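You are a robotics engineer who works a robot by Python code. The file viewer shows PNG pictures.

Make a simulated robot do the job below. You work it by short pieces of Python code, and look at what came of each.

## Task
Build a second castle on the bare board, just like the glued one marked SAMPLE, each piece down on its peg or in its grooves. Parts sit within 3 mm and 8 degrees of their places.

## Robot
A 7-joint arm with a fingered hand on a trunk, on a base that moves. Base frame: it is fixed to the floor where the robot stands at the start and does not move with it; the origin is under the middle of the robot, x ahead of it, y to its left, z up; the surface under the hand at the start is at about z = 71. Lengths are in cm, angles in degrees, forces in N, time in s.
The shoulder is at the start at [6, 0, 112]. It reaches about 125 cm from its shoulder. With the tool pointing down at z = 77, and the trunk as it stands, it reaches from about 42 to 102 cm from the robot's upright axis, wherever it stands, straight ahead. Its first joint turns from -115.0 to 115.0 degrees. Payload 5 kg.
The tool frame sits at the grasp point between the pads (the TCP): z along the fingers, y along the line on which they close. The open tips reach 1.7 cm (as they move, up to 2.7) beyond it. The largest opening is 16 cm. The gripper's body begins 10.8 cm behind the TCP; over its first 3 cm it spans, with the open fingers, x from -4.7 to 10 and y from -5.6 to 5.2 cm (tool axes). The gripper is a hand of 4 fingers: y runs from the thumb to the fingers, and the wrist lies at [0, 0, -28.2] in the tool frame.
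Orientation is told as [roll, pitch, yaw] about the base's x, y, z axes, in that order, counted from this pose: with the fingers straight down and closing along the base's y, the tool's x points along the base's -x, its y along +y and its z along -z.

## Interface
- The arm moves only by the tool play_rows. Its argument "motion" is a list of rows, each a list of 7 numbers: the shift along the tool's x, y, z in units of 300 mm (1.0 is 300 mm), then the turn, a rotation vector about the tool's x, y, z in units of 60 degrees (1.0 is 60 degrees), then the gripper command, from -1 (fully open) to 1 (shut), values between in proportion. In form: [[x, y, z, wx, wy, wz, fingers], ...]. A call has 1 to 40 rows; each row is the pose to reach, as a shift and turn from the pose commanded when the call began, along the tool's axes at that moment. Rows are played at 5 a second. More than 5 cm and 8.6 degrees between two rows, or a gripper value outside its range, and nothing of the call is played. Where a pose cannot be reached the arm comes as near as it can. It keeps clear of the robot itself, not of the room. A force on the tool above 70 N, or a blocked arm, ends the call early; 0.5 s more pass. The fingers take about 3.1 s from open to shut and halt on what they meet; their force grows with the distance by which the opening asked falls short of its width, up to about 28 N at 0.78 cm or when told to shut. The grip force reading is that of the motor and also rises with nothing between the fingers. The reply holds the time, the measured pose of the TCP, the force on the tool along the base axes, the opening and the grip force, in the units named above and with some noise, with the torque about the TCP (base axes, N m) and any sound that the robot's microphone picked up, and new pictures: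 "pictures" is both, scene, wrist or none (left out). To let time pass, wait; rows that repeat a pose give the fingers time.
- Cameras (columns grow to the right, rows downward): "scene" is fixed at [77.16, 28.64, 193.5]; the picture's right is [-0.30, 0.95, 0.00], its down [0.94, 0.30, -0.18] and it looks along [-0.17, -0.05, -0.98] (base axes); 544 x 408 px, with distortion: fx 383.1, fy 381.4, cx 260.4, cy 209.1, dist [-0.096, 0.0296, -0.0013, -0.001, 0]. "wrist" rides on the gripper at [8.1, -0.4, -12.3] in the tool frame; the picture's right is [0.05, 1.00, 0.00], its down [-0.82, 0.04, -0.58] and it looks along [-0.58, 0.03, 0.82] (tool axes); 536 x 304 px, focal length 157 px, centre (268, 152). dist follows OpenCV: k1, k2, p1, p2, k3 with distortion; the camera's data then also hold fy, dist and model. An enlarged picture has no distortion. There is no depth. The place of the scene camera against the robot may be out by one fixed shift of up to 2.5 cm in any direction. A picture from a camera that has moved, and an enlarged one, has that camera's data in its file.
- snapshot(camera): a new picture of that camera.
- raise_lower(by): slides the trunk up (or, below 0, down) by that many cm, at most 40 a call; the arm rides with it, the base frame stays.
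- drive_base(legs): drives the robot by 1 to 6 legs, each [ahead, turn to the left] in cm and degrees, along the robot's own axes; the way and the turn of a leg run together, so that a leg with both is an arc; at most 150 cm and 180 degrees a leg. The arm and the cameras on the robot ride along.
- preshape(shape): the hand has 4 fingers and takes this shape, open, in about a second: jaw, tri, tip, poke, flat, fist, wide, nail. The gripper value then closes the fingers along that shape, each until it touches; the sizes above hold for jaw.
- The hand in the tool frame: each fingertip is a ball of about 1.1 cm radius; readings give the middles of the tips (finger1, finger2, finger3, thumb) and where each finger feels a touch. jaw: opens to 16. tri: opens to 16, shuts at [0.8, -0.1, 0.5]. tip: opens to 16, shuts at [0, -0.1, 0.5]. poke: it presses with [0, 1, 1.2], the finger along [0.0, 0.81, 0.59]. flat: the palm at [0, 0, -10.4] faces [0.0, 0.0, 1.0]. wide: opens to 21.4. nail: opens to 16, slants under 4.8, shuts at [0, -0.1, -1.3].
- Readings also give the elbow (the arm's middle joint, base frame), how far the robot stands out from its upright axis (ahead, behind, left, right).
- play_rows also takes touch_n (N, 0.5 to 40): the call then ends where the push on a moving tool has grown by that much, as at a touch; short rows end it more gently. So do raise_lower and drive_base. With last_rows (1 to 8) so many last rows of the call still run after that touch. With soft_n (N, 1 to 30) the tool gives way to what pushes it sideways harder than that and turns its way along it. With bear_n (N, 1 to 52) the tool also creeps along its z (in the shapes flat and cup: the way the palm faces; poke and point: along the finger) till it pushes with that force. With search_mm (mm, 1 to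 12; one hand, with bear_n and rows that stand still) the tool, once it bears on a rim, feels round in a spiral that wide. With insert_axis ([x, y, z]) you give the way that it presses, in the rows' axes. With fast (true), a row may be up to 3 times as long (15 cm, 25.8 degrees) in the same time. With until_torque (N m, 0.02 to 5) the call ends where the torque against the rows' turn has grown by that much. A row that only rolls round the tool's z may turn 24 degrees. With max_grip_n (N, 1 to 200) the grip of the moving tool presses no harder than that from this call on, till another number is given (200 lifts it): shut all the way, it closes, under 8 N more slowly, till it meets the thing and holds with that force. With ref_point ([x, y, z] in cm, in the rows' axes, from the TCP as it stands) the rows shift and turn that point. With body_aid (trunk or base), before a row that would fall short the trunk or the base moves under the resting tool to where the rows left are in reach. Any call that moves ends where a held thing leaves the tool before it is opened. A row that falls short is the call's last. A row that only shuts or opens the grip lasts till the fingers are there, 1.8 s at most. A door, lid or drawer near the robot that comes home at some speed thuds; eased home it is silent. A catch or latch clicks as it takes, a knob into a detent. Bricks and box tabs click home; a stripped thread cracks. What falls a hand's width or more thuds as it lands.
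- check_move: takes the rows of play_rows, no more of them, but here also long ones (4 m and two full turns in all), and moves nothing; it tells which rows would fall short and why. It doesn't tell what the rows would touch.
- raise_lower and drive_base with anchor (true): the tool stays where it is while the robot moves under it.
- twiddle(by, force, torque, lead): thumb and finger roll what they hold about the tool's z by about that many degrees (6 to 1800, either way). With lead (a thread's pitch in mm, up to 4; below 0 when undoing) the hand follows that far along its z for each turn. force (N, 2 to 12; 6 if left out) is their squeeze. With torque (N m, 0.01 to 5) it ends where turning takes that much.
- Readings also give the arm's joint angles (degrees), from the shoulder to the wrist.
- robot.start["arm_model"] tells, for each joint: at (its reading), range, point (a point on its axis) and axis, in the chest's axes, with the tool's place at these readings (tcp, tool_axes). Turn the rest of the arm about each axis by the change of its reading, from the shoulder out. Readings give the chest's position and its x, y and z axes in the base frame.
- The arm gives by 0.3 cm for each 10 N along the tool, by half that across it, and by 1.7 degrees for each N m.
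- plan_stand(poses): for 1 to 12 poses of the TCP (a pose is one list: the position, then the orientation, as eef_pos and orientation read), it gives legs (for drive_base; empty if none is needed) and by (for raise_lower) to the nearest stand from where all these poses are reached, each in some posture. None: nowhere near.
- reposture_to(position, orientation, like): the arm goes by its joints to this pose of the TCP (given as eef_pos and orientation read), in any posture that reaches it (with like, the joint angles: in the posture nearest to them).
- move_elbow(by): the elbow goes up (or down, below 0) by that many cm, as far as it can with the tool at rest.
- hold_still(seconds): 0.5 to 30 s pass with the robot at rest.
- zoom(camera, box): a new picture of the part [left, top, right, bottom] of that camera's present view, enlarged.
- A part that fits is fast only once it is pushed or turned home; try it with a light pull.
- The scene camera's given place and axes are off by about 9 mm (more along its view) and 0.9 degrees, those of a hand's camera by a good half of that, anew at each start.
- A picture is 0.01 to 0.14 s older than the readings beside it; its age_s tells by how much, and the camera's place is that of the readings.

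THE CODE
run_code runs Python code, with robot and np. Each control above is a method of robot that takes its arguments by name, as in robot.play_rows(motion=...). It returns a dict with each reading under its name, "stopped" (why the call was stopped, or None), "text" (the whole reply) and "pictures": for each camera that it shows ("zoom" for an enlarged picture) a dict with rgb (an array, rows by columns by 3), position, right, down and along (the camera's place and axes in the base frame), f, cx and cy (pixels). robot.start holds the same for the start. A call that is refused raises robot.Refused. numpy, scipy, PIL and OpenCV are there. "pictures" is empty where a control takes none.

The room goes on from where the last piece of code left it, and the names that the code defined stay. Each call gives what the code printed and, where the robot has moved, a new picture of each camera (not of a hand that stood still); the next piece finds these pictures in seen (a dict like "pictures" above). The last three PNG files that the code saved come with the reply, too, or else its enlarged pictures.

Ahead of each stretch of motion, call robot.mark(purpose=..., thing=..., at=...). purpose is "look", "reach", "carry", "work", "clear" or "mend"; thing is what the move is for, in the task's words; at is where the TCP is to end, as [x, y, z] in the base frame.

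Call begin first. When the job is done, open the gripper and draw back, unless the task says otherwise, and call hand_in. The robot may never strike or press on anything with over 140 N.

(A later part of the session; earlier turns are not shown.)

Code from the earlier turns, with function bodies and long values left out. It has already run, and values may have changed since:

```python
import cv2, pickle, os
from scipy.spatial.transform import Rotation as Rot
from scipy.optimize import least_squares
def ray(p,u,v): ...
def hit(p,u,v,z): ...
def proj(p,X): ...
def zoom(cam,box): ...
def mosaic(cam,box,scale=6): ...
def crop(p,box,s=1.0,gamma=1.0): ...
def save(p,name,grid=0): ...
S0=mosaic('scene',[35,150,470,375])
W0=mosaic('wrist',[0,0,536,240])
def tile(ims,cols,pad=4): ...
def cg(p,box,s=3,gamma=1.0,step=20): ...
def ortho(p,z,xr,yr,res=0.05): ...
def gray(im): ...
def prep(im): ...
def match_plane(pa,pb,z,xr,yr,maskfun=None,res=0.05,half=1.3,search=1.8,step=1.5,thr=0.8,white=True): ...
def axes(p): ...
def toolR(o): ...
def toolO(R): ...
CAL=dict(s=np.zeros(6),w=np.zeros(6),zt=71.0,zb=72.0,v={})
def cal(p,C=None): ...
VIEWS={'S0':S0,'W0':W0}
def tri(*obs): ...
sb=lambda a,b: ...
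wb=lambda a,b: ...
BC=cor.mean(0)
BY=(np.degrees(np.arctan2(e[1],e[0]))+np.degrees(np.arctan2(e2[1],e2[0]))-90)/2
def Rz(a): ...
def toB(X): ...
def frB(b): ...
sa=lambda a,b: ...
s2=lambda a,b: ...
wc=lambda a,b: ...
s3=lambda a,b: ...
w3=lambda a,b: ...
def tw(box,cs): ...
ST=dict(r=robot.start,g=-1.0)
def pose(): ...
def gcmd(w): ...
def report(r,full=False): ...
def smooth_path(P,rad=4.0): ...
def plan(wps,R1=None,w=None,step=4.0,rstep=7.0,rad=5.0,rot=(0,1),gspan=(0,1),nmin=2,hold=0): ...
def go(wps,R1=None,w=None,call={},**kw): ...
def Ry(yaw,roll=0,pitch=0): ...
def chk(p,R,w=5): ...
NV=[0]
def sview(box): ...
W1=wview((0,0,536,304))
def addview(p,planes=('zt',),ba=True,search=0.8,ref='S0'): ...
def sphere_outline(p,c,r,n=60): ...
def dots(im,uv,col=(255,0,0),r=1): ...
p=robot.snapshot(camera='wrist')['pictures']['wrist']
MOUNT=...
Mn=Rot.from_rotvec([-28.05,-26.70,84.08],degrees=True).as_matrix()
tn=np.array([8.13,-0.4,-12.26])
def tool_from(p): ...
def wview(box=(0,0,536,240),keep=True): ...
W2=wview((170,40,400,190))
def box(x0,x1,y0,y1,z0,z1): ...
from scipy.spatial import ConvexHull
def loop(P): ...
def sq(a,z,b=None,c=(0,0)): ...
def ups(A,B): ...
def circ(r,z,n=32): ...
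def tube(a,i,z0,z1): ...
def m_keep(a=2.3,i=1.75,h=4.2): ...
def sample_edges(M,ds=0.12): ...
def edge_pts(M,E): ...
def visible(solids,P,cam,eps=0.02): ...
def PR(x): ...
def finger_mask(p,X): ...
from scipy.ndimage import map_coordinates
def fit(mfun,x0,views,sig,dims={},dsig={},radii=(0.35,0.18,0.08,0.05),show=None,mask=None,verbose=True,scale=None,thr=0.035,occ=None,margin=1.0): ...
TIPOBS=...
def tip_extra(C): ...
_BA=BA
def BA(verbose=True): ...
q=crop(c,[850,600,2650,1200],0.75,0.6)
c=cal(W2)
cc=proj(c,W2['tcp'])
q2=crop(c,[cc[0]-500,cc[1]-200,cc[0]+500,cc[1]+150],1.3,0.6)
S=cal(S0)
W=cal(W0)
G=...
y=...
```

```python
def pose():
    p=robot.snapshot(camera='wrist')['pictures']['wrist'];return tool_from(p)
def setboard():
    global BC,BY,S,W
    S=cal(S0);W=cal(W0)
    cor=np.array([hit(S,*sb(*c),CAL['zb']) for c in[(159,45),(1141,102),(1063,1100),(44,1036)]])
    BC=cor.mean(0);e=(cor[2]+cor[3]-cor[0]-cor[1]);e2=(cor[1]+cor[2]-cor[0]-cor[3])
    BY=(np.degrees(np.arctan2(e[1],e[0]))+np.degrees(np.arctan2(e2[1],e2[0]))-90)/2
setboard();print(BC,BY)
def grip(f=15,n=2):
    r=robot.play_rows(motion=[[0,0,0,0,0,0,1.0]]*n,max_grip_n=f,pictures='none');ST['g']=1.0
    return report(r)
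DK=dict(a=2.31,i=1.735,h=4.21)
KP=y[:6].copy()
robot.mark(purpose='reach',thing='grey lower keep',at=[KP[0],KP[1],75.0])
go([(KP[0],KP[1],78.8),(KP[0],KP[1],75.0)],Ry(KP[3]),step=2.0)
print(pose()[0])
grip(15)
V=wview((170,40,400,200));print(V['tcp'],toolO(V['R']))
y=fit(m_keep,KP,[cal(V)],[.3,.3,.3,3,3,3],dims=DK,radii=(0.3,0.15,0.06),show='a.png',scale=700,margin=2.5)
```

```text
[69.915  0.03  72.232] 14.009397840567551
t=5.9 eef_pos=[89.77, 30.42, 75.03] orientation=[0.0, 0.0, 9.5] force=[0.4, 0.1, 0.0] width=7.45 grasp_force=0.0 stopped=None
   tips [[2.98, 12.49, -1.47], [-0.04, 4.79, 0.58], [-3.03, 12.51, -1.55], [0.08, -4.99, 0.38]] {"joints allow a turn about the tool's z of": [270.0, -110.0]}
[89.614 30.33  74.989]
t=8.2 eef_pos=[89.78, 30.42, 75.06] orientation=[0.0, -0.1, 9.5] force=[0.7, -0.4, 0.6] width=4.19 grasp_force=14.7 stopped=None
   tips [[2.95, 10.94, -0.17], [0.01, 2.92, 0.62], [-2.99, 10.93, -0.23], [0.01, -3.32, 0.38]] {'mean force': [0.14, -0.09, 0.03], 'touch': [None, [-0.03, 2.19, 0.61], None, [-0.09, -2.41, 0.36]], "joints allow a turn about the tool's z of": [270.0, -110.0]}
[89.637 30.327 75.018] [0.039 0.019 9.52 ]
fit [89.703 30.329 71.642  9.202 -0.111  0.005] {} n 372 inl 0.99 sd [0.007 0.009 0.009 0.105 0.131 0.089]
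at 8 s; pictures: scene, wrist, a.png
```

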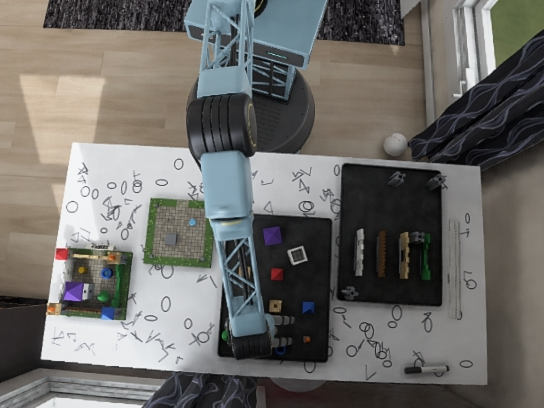

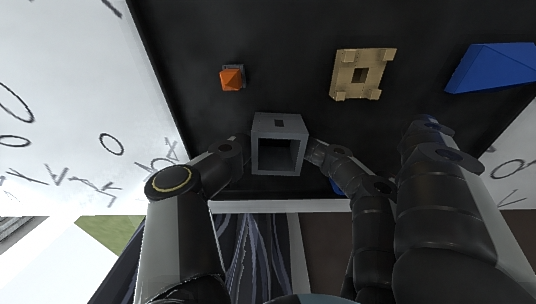

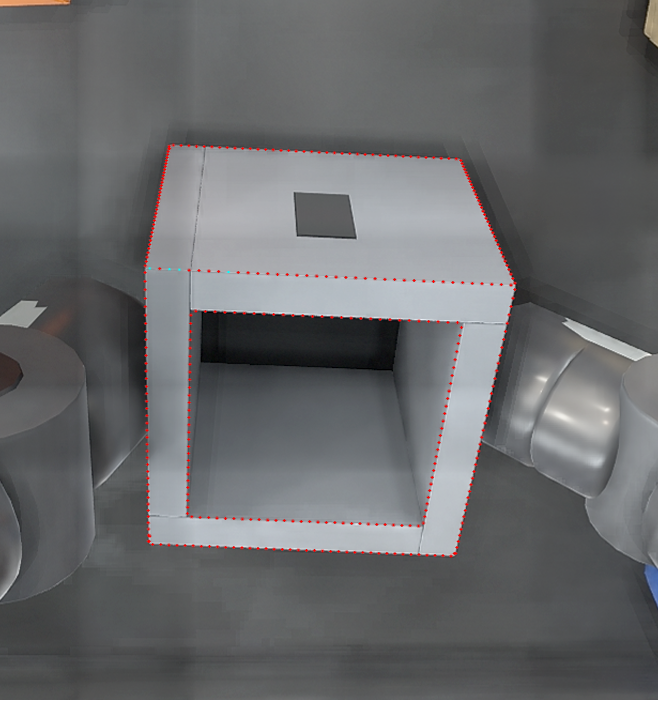

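```python
def locate(p,planes=('zt',),search=0.6,sig=(0.3,0.5),verbose=True,ref='S0'):
    """free the pose of one view against the reference picture"""
    c=cal({k:v for k,v in p.items() if k!='id'});Sr=cal(VIEWS[ref]);x,y=p['position'][:2];O=[]
    for pl in planes:
        if pl=='zt':
            m=match_plane(c,Sr,CAL['zt'],(x-15,x+35),(y-45,y+45),lambda X:max(abs(toB(X)[:2]))>12,search=search,thr=0.85,half=1.0)
        else:
            m=match_plane(c,Sr,CAL['zb'],(BC[0]-15,BC[0]+15),(BC[1]-15,BC[1]+15),lambda X:max(abs(toB(X)[:2]))<10,search=min(search,0.45),thr=0.8,half=0.8,white=False,step=0.8)
        if len(m): O.append((m[:,:2],hit(Sr,m[:,2],m[:,3],CAL[pl]),CAL[pl]))
    M=axes(c);piv=p['tcp']
    def mk(e):
        R=Rot.from_rotvec(np.radians(e[3:])).as_matrix();Q=R@M;q=dict(c)
        q.update(position=piv+R@(c['position']-piv)+e[:3],right=Q[:,0],down=Q[:,1],along=Q[:,2],tcp=piv+e[:3],R=R@p['R']);return q
    def res(e,raw=False):
        q=mk(e);d=np.concatenate([(hit(q,uv[:,0],uv[:,1],z)-X)[:,:2] for uv,X,z in O])
        if raw: return np.linalg.norm(d,axis=1)
        n=np.linalg.norm(d,axis=1,keepdims=True)/0.015
        return np.r_[(d/0.015*np.sqrt(np.log1p(n*n+1e-12)/(n*n+1e-12))).ravel(),e[:3]/sig[0],e[3:]/sig[1]]
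    s=least_squares(res,np.zeros(6));sd=np.sqrt(np.diag(np.linalg.inv(s.jac.T@s.jac)))
    if verbose: print('locate',s.x.round(3),'sd',sd.round(3),'n',[len(o[0]) for o in O],'med %.3f'%np.median(res(s.x,True)))
    return mk(s.x)
V=wview()
W1['tcp'],W1['R']=tool_from(W1)
for v in (W0,W1,V): q=locate(v)
y=fit(m_keep,KP,[q],[.3,.3,.3,3,3,3],dims=DK,radii=(0.3,0.15,0.06))
for r,pp in MOUNT:
    t,R=tool_from(pp);print(r['eef_pos']-t,np.array(r['orientation'])-toolO(R),r['joint angles'])
```

```text
locate [-0.014 -0.025  0.002 -0.021  0.032 -0.001] sd [0.017 0.014 0.008 0.016 0.031 0.01 ] n [24] med 0.007
locate [ 0.005  0.007  0.001  0.047 -0.033 -0.004] sd [0.007 0.009 0.003 0.01  0.027 0.007] n [33] med 0.009
locate [ 0.111  0.058 -0.066 -0.054 -0.069 -0.053] sd [0.009 0.021 0.009 0.022 0.044 0.022] n [15] med 0.011
fit [89.819 30.384 71.577  9.144 -0.172 -0.085] {} n 374 inl 0.98 sd [0.007 0.008 0.009 0.104 0.13  0.087]
[0.217 0.07  0.041] [-0.091  0.103 -0.013] [-24.8, 30.5, 9.7, 101.8, -6.7, 48.2, -52.4]
[0.079 0.036 0.056] [ 0.055 -0.07   0.015] [-15.5, 66.6, 10.9, 52.9, -11.4, 61.5, -74.1]
[0.079 0.036 0.056] [ 0.055 -0.07   0.015] [-15.5, 66.6, 10.9, 52.9, -11.4, 61.5, -74.1]
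[0.143 0.093 0.042] [-0.039 -0.119 -0.02 ] [-15.3, 70.3, 10.6, 53.8, -11.9, 56.8, -74.0]
[0.143 0.093 0.042] [-0.039 -0.119 -0.02 ] [-15.3, 70.3, 10.6, 53.8, -11.9, 56.8, -74.0]
at 8 s; pictures: 224_zoom.png, 225_zoom.png, 226_zoom.png
```

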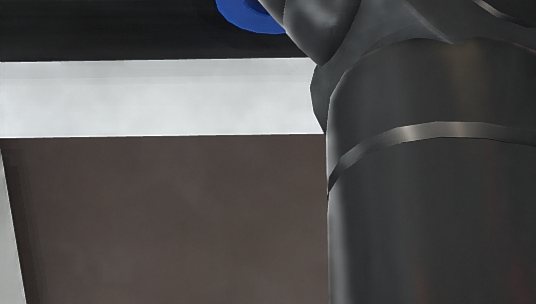

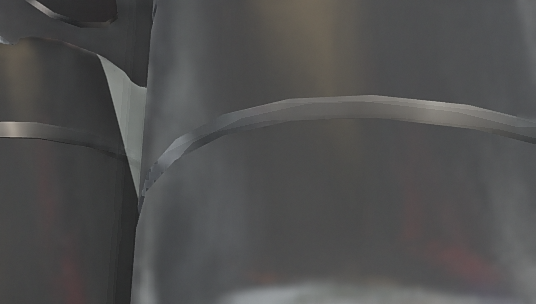

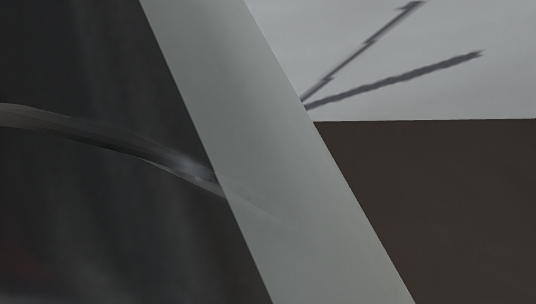

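```python
def m_peg(a=0.55,h=1.0,c=0.15):
    return dict(solids=[np.array(sq(a,0)+sq(a,h-c)+sq(a-c,h))],edges=loop(sq(a,0))+loop(sq(a,h-c))+loop(sq(a-c,h))+ups(sq(a,0),sq(a,h-c)))
def inhand(q,y):
    R=q['R'].T@PR(y[:6]);return q['R'].T@(y[:3]-q['tcp']),R
def held_pose(q,H):
    R=q['R']@H[1];e=Rot.from_matrix(R).as_euler('xyz',degrees=True);return np.r_[q['tcp']+q['R']@H[0],e[2],e[0],e[1]]
def tool_for(H,pos,yaw,Rp=None):
    Rt=(Rz(yaw) if Rp is None else Rp)@H[1].T;return np.asarray(pos)-Rt@H[0],Rt
H=inhand(q,y);print(H[0],toolO(H[1].T))
yb=fit(m_peg,[*frB([2.37,-2.49,0]),BY],[S,W],[.2,.2,.01,.5,.01,.01],dims=dict(a=1.7,h=0.6,c=0.15),dsig=dict(a=.1,h=.2,c=.1),radii=(0.15,0.08,0.05),show='a.png',scale=350)
print(toB(yb[:3]))
PEG={'keep':toB(yb[:3])}
for k,(a,b) in dict(FR=(-8,-8),FL=(-8,8),BL=(8,8),BR=(8,-8)).items():
    yb=fit(m_peg,[*frB([a,b,0]),BY],[S,W],[.2,.2,.01,.5,.01,.01],dims=dict(a=.55,h=1.0,c=0.13),dsig=dict(a=.05,h=.2,c=.05),radii=(0.15,0.08,0.05),show='b.png' if k=='FL' else None,scale=350)
    PEG[k]=toB(yb[:3]);print(k,PEG[k])
tgt,Rt=tool_for(H,frB(PEG['keep']+[0,0,1.4]),BY)
robot.mark(purpose='carry',thing='grey lower keep',at=(tgt-[0,0,1.4]).tolist())
p0=pose()[0]
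go([(p0[0],p0[1],82),(tgt[0],tgt[1],81),tgt],Rt,rot=(0.15,0.85),rad=4)
V=wview();q=locate(V,('zt','zb'));print(q['tcp']-tgt,toolO(q['R'])-toolO(Rt))
y=fit(m_keep,held_pose(q,H),[q],[.3,.3,.3,3,3,3],dims=DK,radii=(0.3,0.15,0.06),show='c.png',scale=900,margin=6)
print(toB(y[:3])-PEG['keep'],y[3]-BY)
```

```text
[-0.068 -0.011  3.375] [0.146 0.044 0.324]
fit [72.819 -1.764 72.229 13.836 -0.    -0.   ] {'a': 1.706, 'h': 0.8, 'c': 0.162} n 515 inl 0.58 sd [0.003 0.004 0.006 0.104 0.01  0.01 ]
[ 2.383 -2.444 -0.003]
fit [64.061 -9.709 72.236 14.058 -0.     0.   ] {'a': 0.504, 'h': 1.042, 'c': 0.003} n 207 inl 0.75 sd [0.003 0.006 0.008 0.307 0.01  0.01 ]
FR [-8.037 -8.032  0.004]
fit [60.194  5.849 72.233 13.794  0.    -0.   ] {'a': 0.506, 'h': 1.048, 'c': 0.005} n 187 inl 0.78 sd [0.003 0.007 0.01  0.322 0.01  0.01 ]
FL [-8.023  7.999  0.002]
fit [75.787  9.683 72.232 13.971  0.     0.   ] {'a': 0.516, 'h': 0.82, 'c': 0.005} n 76 inl 0.88 sd [0.007 0.016 0.01  0.44  0.01  0.01 ]
BL [8.035 7.945 0.   ]
fit [79.635 -5.866 72.232 14.032  0.     0.   ] {'a': 0.511, 'h': 1.006, 'c': 0.006} n 83 inl 0.84 sd [0.006 0.014 0.01  0.424 0.01  0.01 ]
BR [ 8.004 -8.074  0.   ]
t=11.6 eef_pos=[72.8, -1.72, 77.07] orientation=[0.3, 0.2, 14.0] force=[0.1, 0.5, -0.5] width=4.19 grasp_force=14.8 stopped=None
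   tips [[2.95, 9.62, 0.41], [0.01, 2.92, 0.62], [-2.98, 9.57, 0.41], [0.01, -3.32, 0.38]] {'touch': [None, [-0.01, 2.24, 0.67], None, [0.0, -2.39, 0.41]], "joints allow a turn about the tool's z of": [330.0, -110.0]}
locate [ 0.089 -0.074  0.022  0.024 -0.107  0.036] sd [0.002 0.002 0.003 0.01  0.012 0.008] n [23, 109] med 0.007
[-0.074 -0.023 -0.053] [ 0.161  0.157 -0.296]
fit [72.748 -1.779 73.571 13.727  0.135  0.264] {} n 371 inl 0.98 sd [0.007 0.009 0.01  0.113 0.14  0.1  ]
[-0.072  0.003  1.342] -0.2826833189800535
at 12 s; pictures: scene, wrist, a.png, b.png, c.png
```

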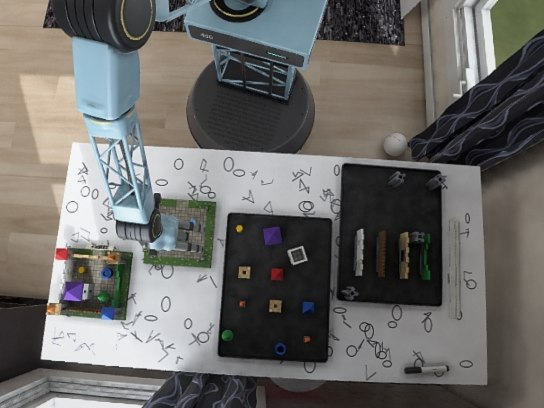

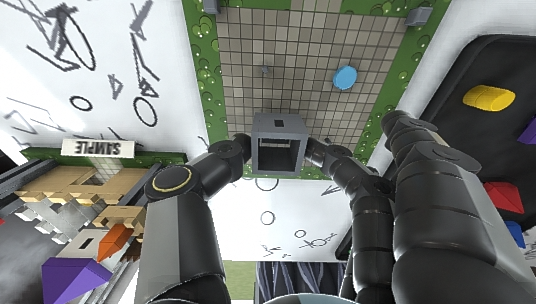

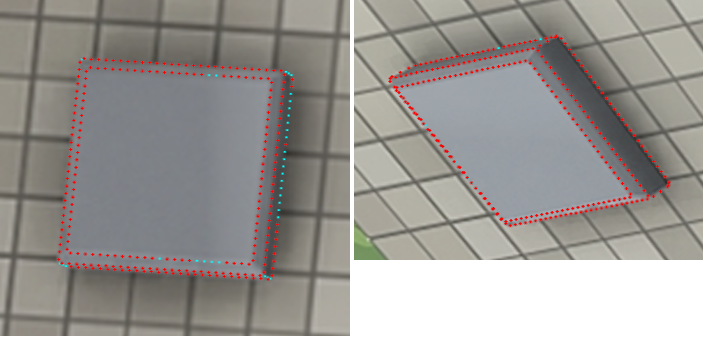

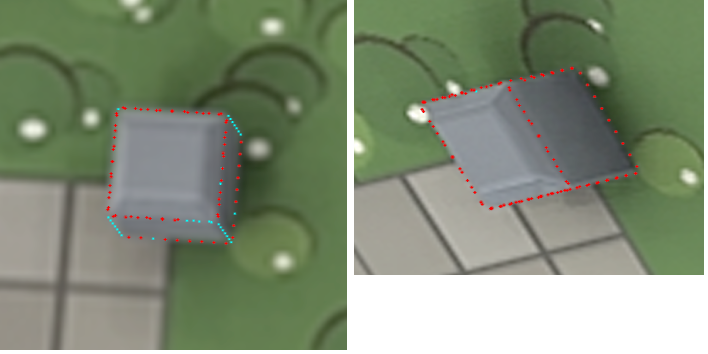

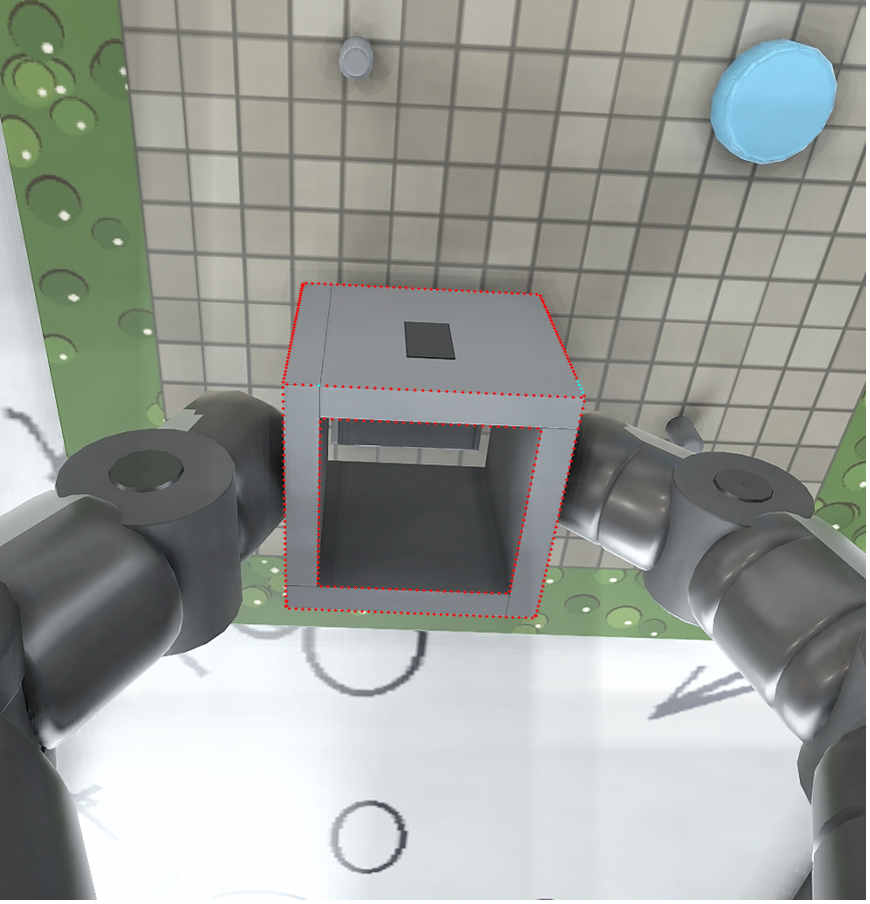

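```python
def rel(steps,rot=None,g=None,Rc=None,**call):
    """steps: base-frame offsets from the present commanded pose; rot: base-frame rotvec (deg) reached at the first step(s)"""
    if Rc is None: Rc=pose()[1]
    rows=[]
    for k,s in enumerate(steps):
        rv=np.zeros(3) if rot is None else Rc.T@np.asarray(rot,float)
        gg=ST['g'] if g is None else (g[k] if np.ndim(g) else g)
        rows.append(np.r_[Rc.T@np.asarray(s,float)/30,rv/60,gg].tolist())
    r=robot.play_rows(motion=rows,pictures='none',**call);ST['g']=rows[-1][6]
    return report(r)
def corr(y,pos,yaw,q,tilt=True):
    """tool shift and turn that take the held part from y to (pos,yaw)"""
    Rp=PR(y[:6]);dR=Rz(yaw)@Rp.T if tilt else Rz(yaw-y[3])
    return np.asarray(pos)-dR@(y[:3]-q['tcp'])-q['tcp'],Rot.from_matrix(dR).as_rotvec(degrees=True)
def lower(d,rv,over=0.12,dz=0.25,touch=5,first=0.1,hold=2):
    D=-d[2]+over;n=max(1,int(np.ceil((D-first)/dz)))
    steps=[[d[0],d[1],-first]]+[[d[0],d[1],-first-(D-first)*(k+1)/n] for k in range(n)]
    return rel(steps+[steps[-1]]*hold,rv,touch_n=touch)
d,rv=corr(y,frB(PEG['keep']),BY,q);print(d,rv)
lower(d,rv)
V=wview();q=locate(V,('zt','zb'))
y=fit(m_keep,held_pose(q,H),[q],[.3,.3,.3,3,3,3],dims=DK,radii=(0.3,0.15,0.06),show='c.png',scale=400,margin=1.5)
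print(toB(y[:3])-PEG['keep'],y[3]-BY,inhand(q,y)[0]-H[0])
```

```text
[ 0.054  0.018 -1.342] [-0.068 -0.289  0.283]
t=13.5 eef_pos=[72.97, -1.75, 75.56] orientation=[0.2, -0.2, 14.5] force=[0.2, 1.2, 0.9] width=4.2 grasp_force=14.7 stopped=None
   tips [[2.95, 9.62, 0.41], [0.01, 2.92, 0.62], [-2.98, 9.57, 0.41], [0.01, -3.32, 0.38]] {'mean force': [0.42, 0.63, 0.6], 'touch': [None, [-0.03, 2.19, 0.65], None, [0.01, -2.33, 0.36]], "joints allow a turn about the tool's z of": [330.0, -110.0]}
locate [-0.007 -0.053 -0.112 -0.021  0.012 -0.061] sd [0.002 0.002 0.003 0.011 0.013 0.009] n [23, 102] med 0.006
fit [72.783 -1.878 72.268 14.198 -0.765  0.823] {} n 373 inl 0.86 sd [0.01  0.011 0.012 0.13  0.16  0.109]
[-0.062 -0.102  0.038] 0.1883507192659266 [ 0.097 -0.059 -0.051]
at 14 s; pictures: scene, wrist, c.png
```

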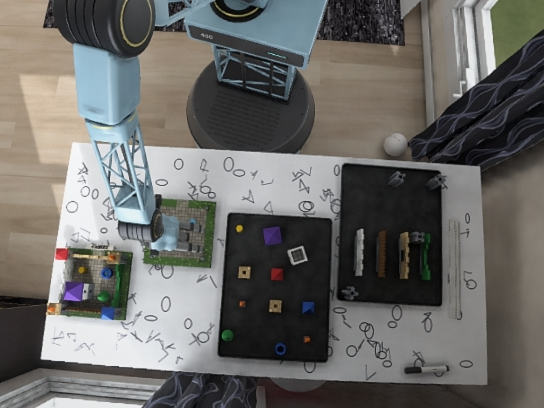

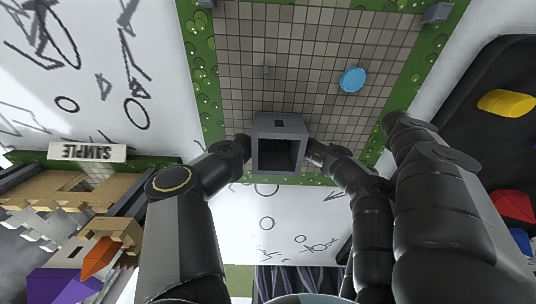

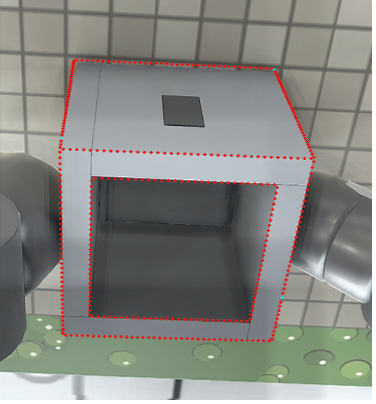

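```python
def toolpt(q,uv,x):
    d=q['R'].T@ray(q,*uv);o=q['R'].T@(q['position']-q['tcp']);return o+d*(x-o[0])/d[0]
c=cal(W1)
for k,uv,x in[('f dip',(952,412),1.15),('f pip',(1068,517),1.25),('t ip',(560,400),1.35),('t mcp',(422,495),1.5),('idle dip',(1215,347),4.15),('idle pip',(1237,426),4.25)]:
    print(k,toolpt(c,np.array(uv)/0.45,x))
VF=wview((0,0,536,304));qf=dict(cal(VF))
save(crop(qf,[700,600,2900,1800],0.55,0.7),'a.png')
print({k:qf[k] for k in('cx','cy')})
ims=[cg(S0,[1090,1030,1330,1260],2.5,0.55),cg(W1,[1050,650,1550,1110],1.25,0.55,50)]
save(tile(ims,2),'b.png')
```

```text
f dip [ 1.15   5.893 -1.677]
f pip [ 1.25   6.608 -5.723]
t ip [ 1.35  -5.453 -2.157]
t mcp [ 1.5   -6.975 -5.969]
idle dip [ 4.15  10.411 -3.002]
idle pip [ 4.25   7.435 -6.368]
{'cx': np.float64(1607.1120787925765), 'cy': np.float64(911.4297124600639)}
at 14 s; pictures: a.png, b.png
```

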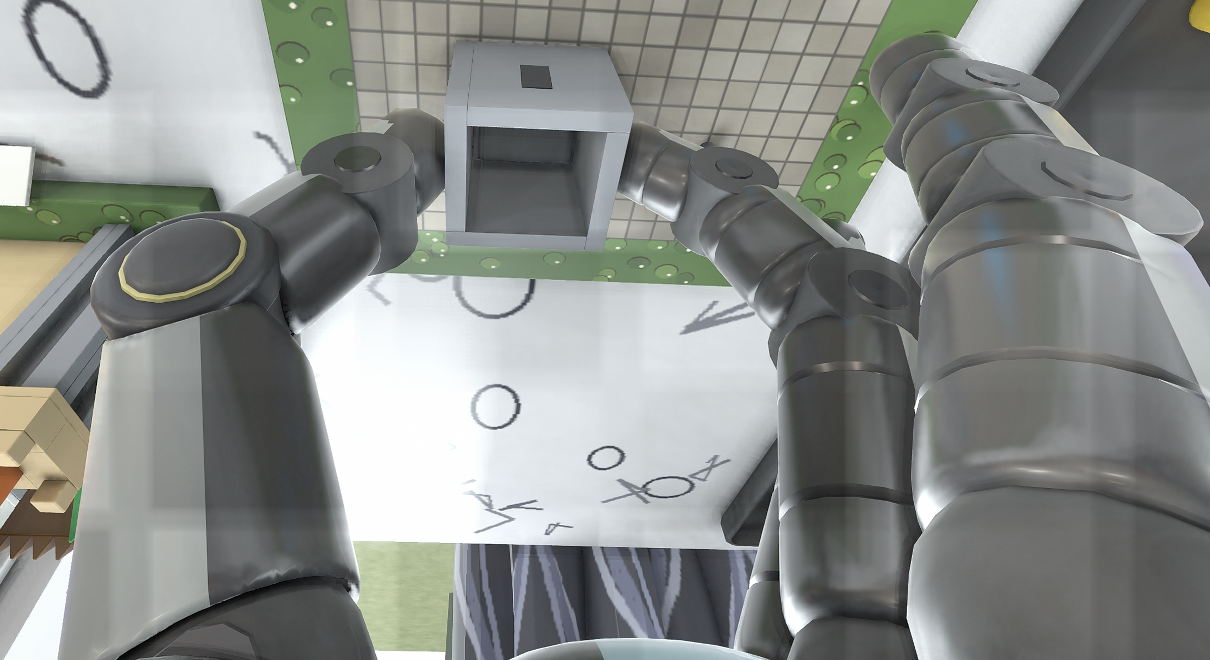

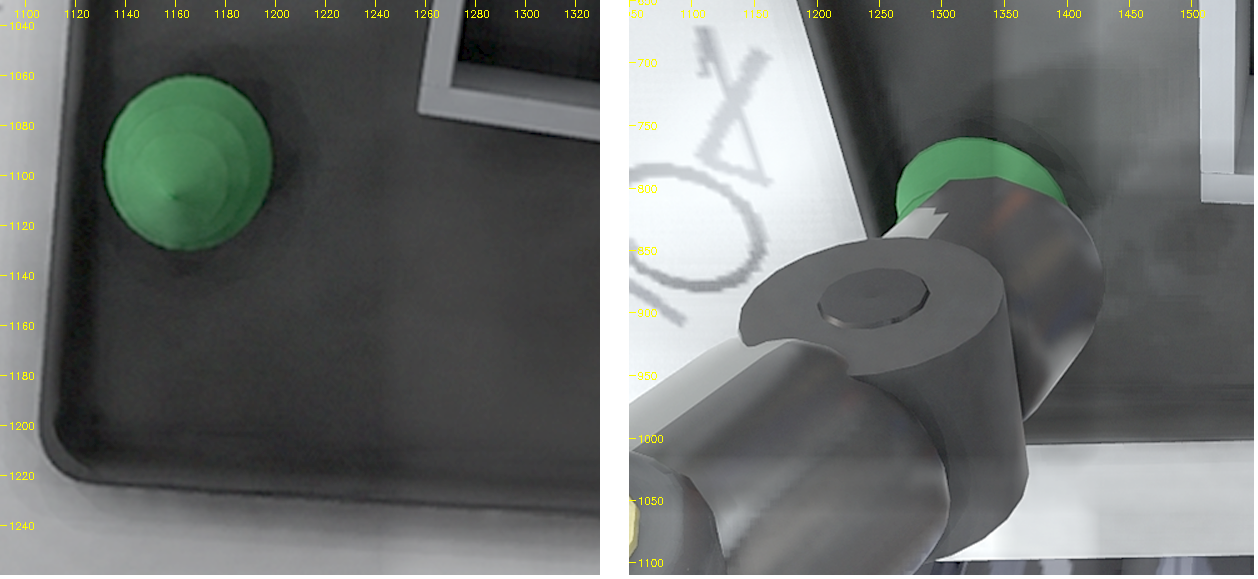

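```python
for k,uv,x in[('f dip',(735,167),1.15),('f pip',(876,289),1.25),('t ip',(358,158),1.35),('t mcp',(183,258),1.5),('idle dip',(993,76),4.15),('idle pip',(1085,180),4.25)]:
    print(k,toolpt(qf,np.array(uv)/0.55+[700,600],x))
# rim height: outer edge of the tray's far side and -y side seen from two cameras
def edge_z(pa,uva,pb,uvb):
    out=[]
    for z in np.arange(71,74,0.02):
        A=hit(pa,*np.array(uva,float).T,z);B=hit(pb,*np.array(uvb,float),z);t=A[1]-A[0];t/=np.linalg.norm(t)
        out.append((abs(np.cross(t,B-A[0])[2]),z))
    return min(out)
c1=cal(W1)
print(edge_z(S,[(1090+200/2.5,1030+487/2.5),(1090+590/2.5,1030+511/2.5)],c1,(1050+(1150-629)/1.25,650+441/1.25)))
print(edge_z(S,[(1090+67/2.5,1030+30/2.5),(1090+43/2.5,1030+380/2.5)],c1,(1050+(830-629)/1.25,650+105/1.25)))
def m_rev(prof,cam=None,n=40):
    """prof: list of (r0,z0,r1,z1) convex frusta"""
    E=[];So=[]
    for r0,z0,r1,z1 in prof:
        So.append(np.array(circ(r0,z0,n)+circ(max(r1,0.01),z1,n)))
    return So
def sil(r0,z0,r1,z1,cams):
    E=[]
    for c in cams:
        D=np.hypot(c[0],c[1]);rc=r0+(r1-r0)*(c[2]-z0)/(z1-z0)
        if abs(rc)<D:
            for s in(-1,1):
                t=np.arctan2(c[1],c[0])+s*np.arccos(rc/D);u=np.array([np.cos(t),np.sin(t),0])
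                E.append((u*r0+[0,0,z0],u*r1+[0,0,z1]))
    return E
def m_barrel(r=1.05,rt=0.92,h=2.5,cams=()):
    return dict(solids=m_rev([(rt,0,r,h/2),(r,h/2,rt,h)]),edges=loop(circ(rt,h))+loop(circ(rt,0))+loop(circ(r,h/2)))
def m_well(r=1.62,i=1.07,h=1.7,cams=()):
    So=[]
    for k in range(16):
        t=np.array([k,k+1])*np.pi/8;So.append(np.array([[q*np.cos(a),q*np.sin(a),z] for a in t for q in(i+0.03,r) for z in(0,h)]))
    return dict(solids=So,edges=loop(circ(r,h))+loop(circ(i,h))+loop(circ(r,0))+loop(circ(i,0))+sil(r,0,r,h,cams))
ZF=71.54
b0=tri((S,*sa(121,94)),(W,*wc(80,226)))[0];w0=tri((S,*s2(838,730)),(W,*wc(951,1168)))[0];t0=tri((S,*s2(115,572)),(W,*wc(463,1275)))[0];print(b0,w0,t0)
yb=fit(m_barrel,[b0[0],b0[1],ZF,0],[S,W],[.2,.2,.01,.01,.01,.01],dims=dict(r=1.05,rt=.92,h=2.5),dsig=dict(r=.1,rt=.1,h=.2),radii=(0.12,0.06),show='a.png',scale=300)
yw=fit(m_well,[w0[0],w0[1],ZF,0],[S,W],[.2,.2,.01,.01,.01,.01],dims=dict(r=1.62,i=1.07,h=1.7),dsig=dict(r=.1,i=.1,h=.2),radii=(0.15,0.06),show='b.png',scale=300)
# tree profile: project onto the upright plane through its axis
def side(p,c,w=3,h=7.5,res=0.0125):
    d=c[:2]-p['position'][:2];d/=np.linalg.norm(d);u=np.array([-d[1],d[0],0])
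    A,Z=np.meshgrid(np.arange(-w,w,res),np.arange(h,-0.8,-res));P=np.array([c[0],c[1],c[2]])+A[...,None]*u+Z[...,None]*np.array([0,0,1.])
    uv=proj(p,P).astype(np.float32);im=cv2.remap(p['rgb'],uv[...,0],uv[...,1],cv2.INTER_CUBIC);im=(255*(im/255.)**0.7).astype(np.uint8)
    for z in np.arange(0,h,0.5):
        Y=int((h-z)/res);cv2.line(im,(0,Y),(12,Y),(255,255,0),1);cv2.putText(im,str(z),(14,Y+4),0,0.35,(255,255,0),1)
    return im
st=tri((S,60+822/2.4,540+807/2.4),(W,30+1001/1.7,850+593/1.7))[0];print(st,st[2]-CAL['zb'])
save(tile([side(W,np.r_[t0[:2],ZF]),side(W,np.r_[st[:2],CAL['zb']])],2),'c.png')
```

```text
f dip [ 1.15   4.903 -1.448]
f pip [ 1.25   5.973 -5.44 ]
t ip [ 1.35  -4.165 -2.016]
t mcp [ 1.5   -6.346 -5.537]
idle dip [ 4.15  8.87 -2.32]
idle pip [ 4.25   7.074 -6.134]
(np.float64(0.0052993762345983075), np.float64(72.55999999999969))
(np.float64(0.0011785486718846744), np.float64(72.31999999999974))
[63.208 17.654 74.07 ] [94.29  40.434 73.219] [95.145 24.191 77.773]
fit [63.238 17.643 71.538 -0.     0.     0.   ] {'r': 1.046, 'rt': 0.98, 'h': 2.356} n 123 inl 0.57 sd [0.007 0.009 0.01  0.01  0.01  0.01 ]
fit [94.271 40.422 71.542 -0.     0.     0.   ] {'r': 1.606, 'i': 1.028, 'h': 1.803} n 277 inl 0.86 sd [0.004 0.003 0.008 0.01  0.01  0.01 ]
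[ 95.749 -15.265  78.453] 6.220873098229717
at 14 s; pictures: a.png, b.png, c.png
```

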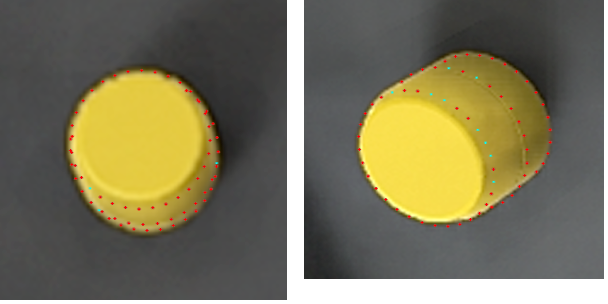

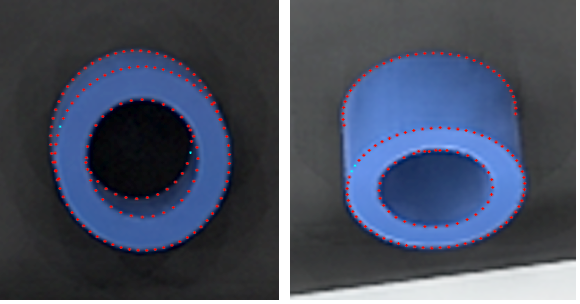

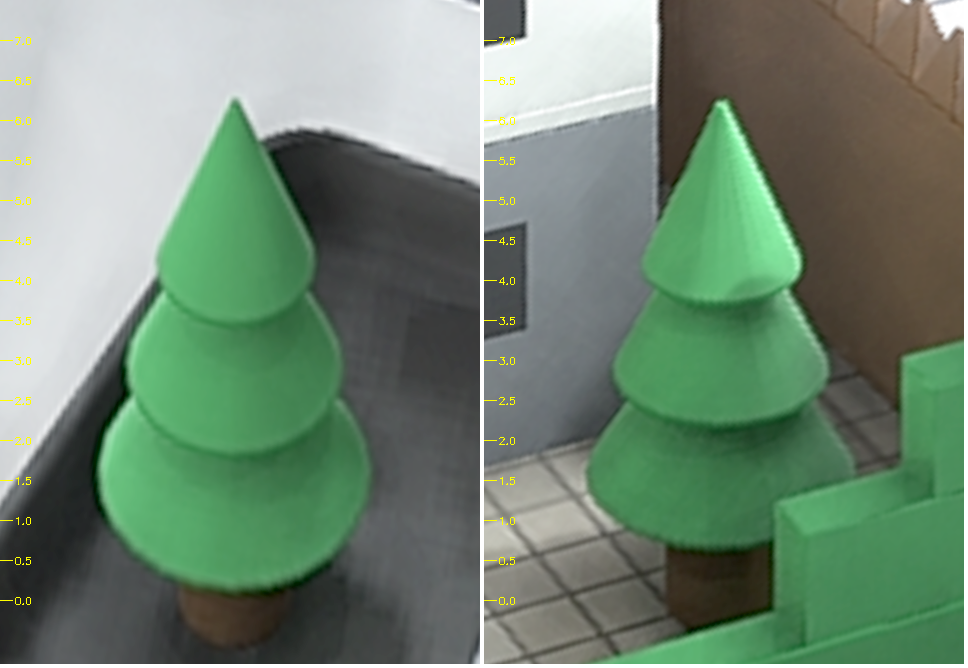

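```python
def hand_spheres(w,idle=('in','mid','out'),shape='tip'):
    yf=w/2+1.1;yt=w/2+1.3
    def fin(x,yf):
        dip=(np.interp(yf,[1.1,2.92,4.55,9.1],[3.6,4.9,5.9,8.6]),np.interp(yf,[1.1,2.92,4.55,9.1],[-1.0,-1.45,-1.68,-2.2]))
        pip=(np.interp(yf,[1.1,2.92,4.55,9.1],[5.5,5.97,6.6,7.1]),np.interp(yf,[1.1,2.92,4.55,9.1],[-5,-5.44,-5.72,-6.1]))
        return [(x,yf,0.6,1.1),(x,*dip,1.25),(x,*pip,1.4),(x,4.2,-11,1.5)]
    ch=[fin(0,yf),[(0,-yt,0.38,1.3),(0,-np.interp(yt,[1.3,3.32,4.95,9.3],[2.6,4.17,5.45,9]),-1.95,1.4),(0,-np.interp(yt,[1.3,3.32,4.95,9.3],[5.5,6.35,6.98,8]),-5.5,1.65),(0,-4,-11,1.7)]]
    for x in(-3,3):
        if shape=='jaw': ch.append(fin(x,yf));continue
        if 'in' in idle: ch.append([(x,9.5,0.45,1.1),(x,8.8,-2.3,1.25),(x,7.07,-6.1,1.4),(x,4.2,-11,1.5)])
        if 'mid' in idle: ch.append([(x,11,-0.2,1.1),(x,9.6,-2.6,1.25)])
        if 'out' in idle: ch.append([(x,12.5,-1.45,1.1),(x,10.4,-3,1.25),(x,7.4,-6.4,1.4)])
    ch.append([(8.1,-0.4,-13.2,2.2),(3,0,-13.5,3),(-2,0,-13.5,3)])
    out=[]
    for c in ch:
        c=np.array(c,float)
        for a,b in zip(c[:-1],c[1:]): out+=[a+(b-a)*t for t in np.linspace(0,1,7)]
    return np.array(out)
def sd_box(P,c,yaw,h):
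    q=np.abs((P-c)@Rz(yaw))-h;return np.linalg.norm(np.maximum(q,0),axis=1)+np.minimum(q.max(1),0)
def sd_cyl(P,c,r,hh):
    q=np.c_[np.linalg.norm((P-c)[:,:2],axis=1)-r,np.abs(P[:,2]-c[2])-hh];return np.linalg.norm(np.maximum(q,0),axis=1)+np.minimum(q.max(1),0)
def B_(xy,z0,z1,a,yaw,b=None): return ('b',np.array([xy[0],xy[1],(z0+z1)/2]),yaw,np.array([a,b or a,(z1-z0)/2]))
def C_(xy,z0,z1,r): return ('c',np.array([xy[0],xy[1],(z0+z1)/2]),r,(z1-z0)/2)
def pyr(xy,z0,a,yaw,sk,h): return [B_(xy,z0,z0+sk,a,yaw)]+[B_(xy,z0+sk,z0+sk+h*(k+1)/4,a*(1-k/4-0.1),yaw) for k in range(4)]
def treeo(xy,z): return [C_(xy,z,z+2.2,1.7),C_(xy,z,z+3.5,1.35),C_(xy,z,z+5,1.0),C_(xy,z,z+6.25,0.5)]
def clear(p,R,w,skip=(),top=3,**kw):
    Sp=hand_spheres(w,**kw);P=np.asarray(p)+Sp[:,:3]@R.T;out=[]
    for n,os_ in OB.items():
        if n in skip: continue
        out.append((round(float(min(((sd_box(P,*o[1:]) if o[0]=='b' else sd_cyl(P,*o[1:]))-Sp[:,3]).min() for o in os_)),2),n))
    return sorted(out)[:top]
def scan(p,ws,skip,yaws=range(-106,135,15),**kw):
    for yw in yaws:
        print(yw,sorted(sum([clear(p,Ry(yw),w,skip,**kw)[:1] for w in ws],[]))[0],end='; ')
    print()
def t2(a,b): return tri((S,*a),(W,*b))[0]
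PART={}
PART['barrel']=np.r_[63.22,17.65,ZF,0];PART['well']=yw[:4];PART['tree']=np.r_[t0[:2],ZF,0]
PART['purple']=np.r_[t2(sa(621,190),wc(524,243))[:2],ZF+0.8,25.7];PART['white']=np.r_[(t2(sa(888,449),wc(830,401))+t2(sa(1102,562),wc(1035,447)))[:2]/2,ZF+0.8,34.6]
PART['red']=np.r_[t2(sa(692,790),wc(745,693))[:2],ZF+0.8,13.8];PART['blue']=np.r_[t2(s2(1229,176),wc(1168,921))[:2],ZF+0.8,13.4]
PART['pl1']=np.r_[(t2(sa(111,670),wc(309,668))+t2(sa(270,853),wc(471,752)))[:2]/2,ZF+0.8,13.8];PART['pl2']=np.r_[(t2(s2(745,112),wc(798,898))+t2(s2(791,164),wc(838,920)))[:2]/2,ZF+0.8,13.8]
PART['sp1']=np.r_[t2(s2(321,117),wc(492,997))[:2],ZF+0.8,13.8];PART['sp2']=np.r_[t2(s2(1208,622),wc(1180,1125))[:2],ZF+0.8,13.8]
for k,(a,b) in dict(wwhite=((s3(207,57),w3(367,233)),(s3(152,735),w3(235,767))),wbrown=((s3(500,80),w3(640,174)),(s3(530,761),w3(496,725))),wtan=((s3(871,107),w3(1009,97)),(s3(832,786),w3(715,690))),wgreen=((s3(1203,132),w3(1361,24)),(s3(1172,812),w3(974,648)))).items():
    PART[k]=np.r_[(t2(*a)+t2(*b))[:2]/2,ZF,13.2]
zt=ZF+7.05
for k,(bx,cs) in dict(T1=((2080,120),[(265,50),(437,116),(378,283),(205,216)]),T2=((2310,130),[(922-564,59),(1048-564,197),(917-564,308),(790-564,170)]),T3=((2190,465),[(256,545-459),(446,566-459),(438,757-459),(247,736-459)]),T4=((1800,785),[(895-564,541-459),(1017-564,702-459),(865-564,821-459),(744-564,656-459)])).items():
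    c,a,_=tw(bx,cs);PART[k]=np.r_[c[:2],ZF,a]
def obst(k,y):
    xy,z,a=y[:2],y[2],y[3]
    if k=='barrel': return [C_(xy,z,z+2.55,1.05)]
    if k=='well': return [C_(xy,z,z+1.8,1.6)]
    if k=='tree': return treeo(xy,z)
    if k=='purple': return pyr(xy,z,2.6,a,0.85,3.6)
    if k in('red','blue'): return pyr(xy,z,1.72,a,0.85,3.2)
    if k=='white': return [B_(xy,z,z+3.85,2.31,a)]
    if k=='keep': return [B_(xy,z,z+4.2,2.31,a)]
    if k[:2]=='pl': return [B_(xy,z,z+1.75,1.72,a)]
    if k[:2]=='sp': return [B_(xy,z,z+3.05,0.72,a)]
    if k[0]=='T': return [B_(xy,z,z+7.1,1.4,a)]
    if k=='wgreen': return [B_(xy,z,z+2.1,7.05,a,0.4)]+[B_(xy+s*c*Rz(a)[:2,0],z,z+h,l,a,0.4) for s in(-1,1) for c,h,l in((4.85,3.35,2.2),(5.7,4.6,1.35))]
    if k[0]=='w': return [B_(xy,z,z+4.6,7.05,a,0.4),B_(xy,z,z+5.4,5.4,a,0.4)]
OB={k:obst(k,y) for k,y in PART.items()}
OB['keep']=obst('keep',np.r_[frB(PEG['keep']),BY])
for k in('FR','FL','BL','BR'): OB['peg'+k]=[B_(frB(PEG[k]),72.2,73.45,0.5,BY)]
OB['wellpeg']=[C_(frB([-3.45,3.75,0]),72.2,72.85,1.0)];OB['treepeg']=[C_(frB([3.6,3.9,0]),72.2,73.1,0.35)]
OB['rails']=[B_(PART[k][:2],ZF,ZF+1.2,5.5,13.2,1.05) for k in('wwhite','wbrown','wtan','wgreen')]
def rims(cs):
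    P=[hit(S,u*2620/2576,v*2620/2576,72.45) for u,v in cs];o=[]
    for a,b in zip(P,P[1:]+P[:1]):
        d=b-a;L=np.linalg.norm(d);d/=L;n=np.array([-d[1],d[0],0]);n*=np.sign(n@(np.mean(P,0)-a))
        o.append(B_((a+b)/2+0.3*n,71,72.5,L/2,np.degrees(np.arctan2(d[1],d[0])),0.3))
    return o
OB['rim1']=rims([(1150,368),(1742,398),(1721,1241),(1085,1201)]);OB['rim2']=rims([(1800,87),(2377,128),(2390,920),(1768,878)])
OB['sample']=[B_(frB([20.6,-25.6,0]),71,85,10.5,BY)]
for k,y in PART.items(): print(k,y.round(2),end='; ')
print('\nbarrel pick');scan(PART['barrel'][:3]+[0,0,1.95],(2.1,3.8),('barrel',))
print('barrel place');scan(frB([-3.8,-3.85,1.95]),(2.1,3.5),('barrel',))
print('well pick');scan(PART['well'][:3]+[0,0,1.85],(3.2,4.8),('well',))
print('well place');scan(frB([-3.45,3.75,1.85]),(3.2,4.6),('well','wellpeg'))
print('tree pick');scan(PART['tree'][:3]+[0,0,4.4],(1.9,4),('tree',))
print('tree place');scan(frB([3.6,3.9,4.4]),(1.9,3.5),('tree',))
for lean in(0,3,4,5): print(lean,chk(PART['well'][:3]+[0,0,1.85],Ry(0,0,-lean))[:150])
save(np.zeros((8,8,3),np.uint8),'a.png')
```

```text
barrel [63.22 17.65 71.54  0.  ]; well [94.27 40.42 71.54 -0.  ]; tree [95.15 24.19 71.54  0.  ]; purple [62.38 28.11 72.34 25.7 ]; white [66.13 37.09 72.34 34.6 ]; red [73.33 32.93 72.34 13.8 ]; blue [80.16 44.96 72.34 13.4 ]; pl1 [75.73 23.19 72.34 13.8 ]; pl2 [82.54 35.21 72.34 13.8 ]; sp1 [84.99 25.47 72.34 13.8 ]; sp2 [89.43 47.25 72.34 13.8 ]; wwhite [59.5  55.26 71.54 13.2 ]; wbrown [57.89 62.08 71.54 13.2 ]; wtan [56.31 68.93 71.54 13.2 ]; wgreen [54.73 75.74 71.54 13.2 ]; T1 [33.67 60.51 71.54 -5.01]; T2 [ 30.65  72.86  71.54 -33.83]; T3 [50.18 70.65 71.54 10.67]; T4 [ 72.3   55.23  71.54 -36.76]; 
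barrel pick
-106 (0.25, 'rim1'); -91 (-0.42, 'pl1'); -76 (-0.34, 'pl1'); -61 (-0.33, 'pl1'); -46 (-0.36, 'pl1'); -31 (-1.19, 'purple'); -16 (-1.92, 'purple'); -1 (-1.5, 'purple'); 14 (-1.55, 'purple'); 29 (-1.55, 'purple'); 44 (-0.34, 'rim1'); 59 (-0.56, 'rim1'); 74 (0.54, 'rim1'); 89 (0.32, 'rim1'); 104 (0.23, 'rim1'); 119 (0.31, 'rim1'); 134 (0.57, 'rim1'); 
barrel place
-106 (-0.19, 'keep'); -91 (-1.09, 'keep'); -76 (-2.06, 'keep'); -61 (-2.06, 'keep'); -46 (-1.58, 'keep'); -31 (-0.96, 'keep'); -16 (-0.18, 'treepeg'); -1 (0.62, 'wellpeg'); 14 (0.13, 'pegFL'); 29 (0.52, 'wellpeg'); 44 (0.18, 'pegFL'); 59 (0.7, 'keep'); 74 (-0.25, 'keep'); 89 (-1.27, 'keep'); 104 (-1.49, 'keep'); 119 (-1.35, 'keep'); 134 (-1.13, 'keep'); 
well pick
-106 (-0.81, 'rim1'); -91 (-0.81, 'rim1'); -76 (-0.8, 'rim1'); -61 (-0.81, 'rim1'); -46 (-0.81, 'rim1'); -31 (-0.65, 'rim1'); -16 (-0.29, 'rim1'); -1 (0.64, 'sp2'); 14 (-0.84, 'sp2'); 29 (0.19, 'sp2'); 44 (-0.39, 'sp2'); 59 (-0.81, 'sp2'); 74 (-0.79, 'rim1'); 89 (-0.79, 'rim1'); 104 (-1.18, 'pl2'); 119 (-0.79, 'rim1'); 134 (-1.2, 'pl2'); 
well place
-106 (-2.5, 'keep'); -91 (-1.53, 'keep'); -76 (-0.15, 'keep'); -61 (0.65, 'pegBL'); -46 (0.05, 'pegBL'); -31 (0.57, 'pegBL'); -16 (0.5, 'rim1'); -1 (0.35, 'rim1'); 14 (0.67, 'rim1'); 29 (0.35, 'rim1'); 44 (-0.27, 'keep'); 59 (-0.85, 'keep'); 74 (0.07, 'keep'); 89 (1.2, 'keep'); 104 (1.82, 'treepeg'); 119 (2.02, 'treepeg'); 134 (2.64, 'treepeg'); 
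tree pick
-106 (1.82, 'rim1'); -91 (2.07, 'rim1'); -76 (2.47, 'rim1'); -61 (2.04, 'rim1'); -46 (1.81, 'rim1'); -31 (1.76, 'rim1'); -16 (1.76, 'rim1'); -1 (1.76, 'rim1'); 14 (1.76, 'rim1'); 29 (1.76, 'rim1'); 44 (1.62, 'sp1'); 59 (-0.89, 'sp1'); 74 (-0.27, 'sp1'); 89 (-0.06, 'sp1'); 104 (-1.0, 'sp1'); 119 (1.44, 'sp1'); 134 (1.81, 'rim1'); 
tree place
-106 (1.81, 'keep'); -91 (2.29, 'treepeg'); -76 (2.29, 'treepeg'); -61 (1.89, 'keep'); -46 (1.1, 'keep'); -31 (0.43, 'keep'); -16 (-0.05, 'keep'); -1 (-0.35, 'keep'); 14 (-0.46, 'keep'); 29 (-0.35, 'keep'); 44 (0.06, 'keep'); 59 (0.82, 'keep'); 74 (1.65, 'keep'); 89 (2.29, 'treepeg'); 104 (2.13, 'pegFL'); 119 (1.93, 'keep'); 134 (0.97, 'keep'); 
0 would fall short: row 1 (row 1: the arm is stretched; short by 2.0 cm and 1.0 degrees; no clear posture reaches the last pose from here; it does with 
3 every row is in reach
fingertips at the last pose, as now bent (base frame): [[91.5, 50.0, 72.4], [94.5, 43.4, 72.3], [97.5, 50.0, 72.7], [94.5, 37.1,
4 every row is in reach
fingertips at the last pose, as now bent (base frame): [[91.5, 50.0, 72.3], [94.5, 43.4, 72.3], [97.5, 50.0, 72.7], [94.5, 37.1,
5 every row is in reach
fingertips at the last pose, as now bent (base frame): [[91.5, 50.0, 72.3], [94.5, 43.4, 72.3], [97.5, 50.0, 72.8], [94.5, 37.1,
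at 14 s; pictures: scene, wrist, a.png
```

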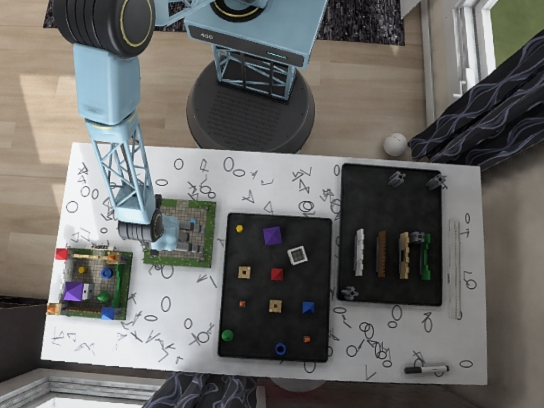

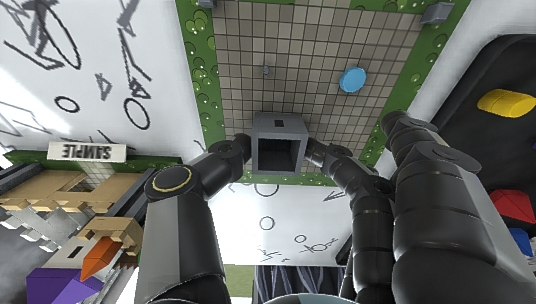

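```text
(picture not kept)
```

```python
def release(w,thing,press=0.0,n=1):
    p=pose()[0];robot.mark(purpose='clear',thing=thing,at=(p+[0,0,5]).tolist())
    st=[[0,0,-press]]*(n+(1 if press else 0));g=([ST['g']] if press else [])+[gcmd(w)]*n
    return rel(st,g=g)
release(6.3,'grey lower keep',press=0.08)
b=PART['barrel'];p0=pose()[0]
robot.mark(purpose='reach',thing='yellow barrel',at=[b[0],b[1],ZF+1.95])
go([(p0[0],p0[1],81),(b[0],b[1],80.5),(b[0],b[1],77.0)],Ry(76),w=3.8,rot=(0.15,0.85),gspan=(0.2,0.6),rad=4)
V=wview();q=locate(V,('zt','zb'));print(q['tcp'],toolO(q['R']))
def m_barrel(r=1.05,rt=0.88,h=2.55,b=0.45,cams=()):
    pr=[(rt,0,r,h/2-b),(r,h/2-b,r,h/2+b),(r,h/2+b,rt,h)]
    return dict(solids=m_rev(pr),edges=loop(circ(rt,h))+loop(circ(rt,0))+sum([sil(*p,cams) for p in pr],[]))
y=fit(m_barrel,b,[S,W,q],[.2,.2,.01,.01,.01,.01],dims=dict(r=1.05,rt=.9,h=2.55,b=.45),dsig=dict(rt=.1,h=.1),radii=(0.12,0.06),show='a.png',scale=400)
S1=sview([140,190,230,270])
yk=fit(m_keep,[*frB(PEG['keep']),BY],[cal(S1)],[.2,.2,.02,2,.1,.1],dims=DK,radii=(0.2,0.1,0.05));print(toB(yk[:3])-PEG['keep'])
```

```text
t=15.3 eef_pos=[72.79, -1.65, 75.41] orientation=[0.3, -0.2, 14.5] force=[0.3, -0.5, 0.3] width=6.37 grasp_force=0.1 stopped=None
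   tips [[2.97, 12.28, -1.27], [0.02, 4.25, 0.59], [-3.03, 12.24, -1.25], [0.04, -4.38, 0.39]] {"joints allow a turn about the tool's z of": [330.0, -110.0]}
t=18.9 eef_pos=[63.48, 17.63, 76.93] orientation=[-0.3, 0.4, 75.7] force=[-0.1, -1.1, 0.3] width=3.85 grasp_force=0.1 stopped=None
   tips [[3.02, 12.43, -1.51], [0.01, 2.9, 0.64], [-2.97, 12.48, -1.53], [-0.04, -3.14, 0.39]] {"joints allow a turn about the tool's z of": [360.0, -80.0]}
locate [ 0.139 -0.147 -0.057 -0.013 -0.019 -0.094] sd [0.006 0.007 0.007 0.057 0.015 0.017] n [11, 29] med 0.006
[63.421 17.621 76.84 ] [-0.294  0.372 75.643]
fit [63.228 17.628 71.541 -0.     0.     0.   ] {'rt': 0.884, 'h': 2.528} n 105 inl 0.60 sd [0.007 0.006 0.01  0.01  0.01  0.01 ]
fit [72.852 -1.777 72.232 14.235  0.132 -0.004] {} n 337 inl 0.73 sd [0.005 0.008 0.02  0.099 0.078 0.068]
[ 0.029 -0.021  0.003]
at 19 s; pictures: scene, wrist, a.png
```

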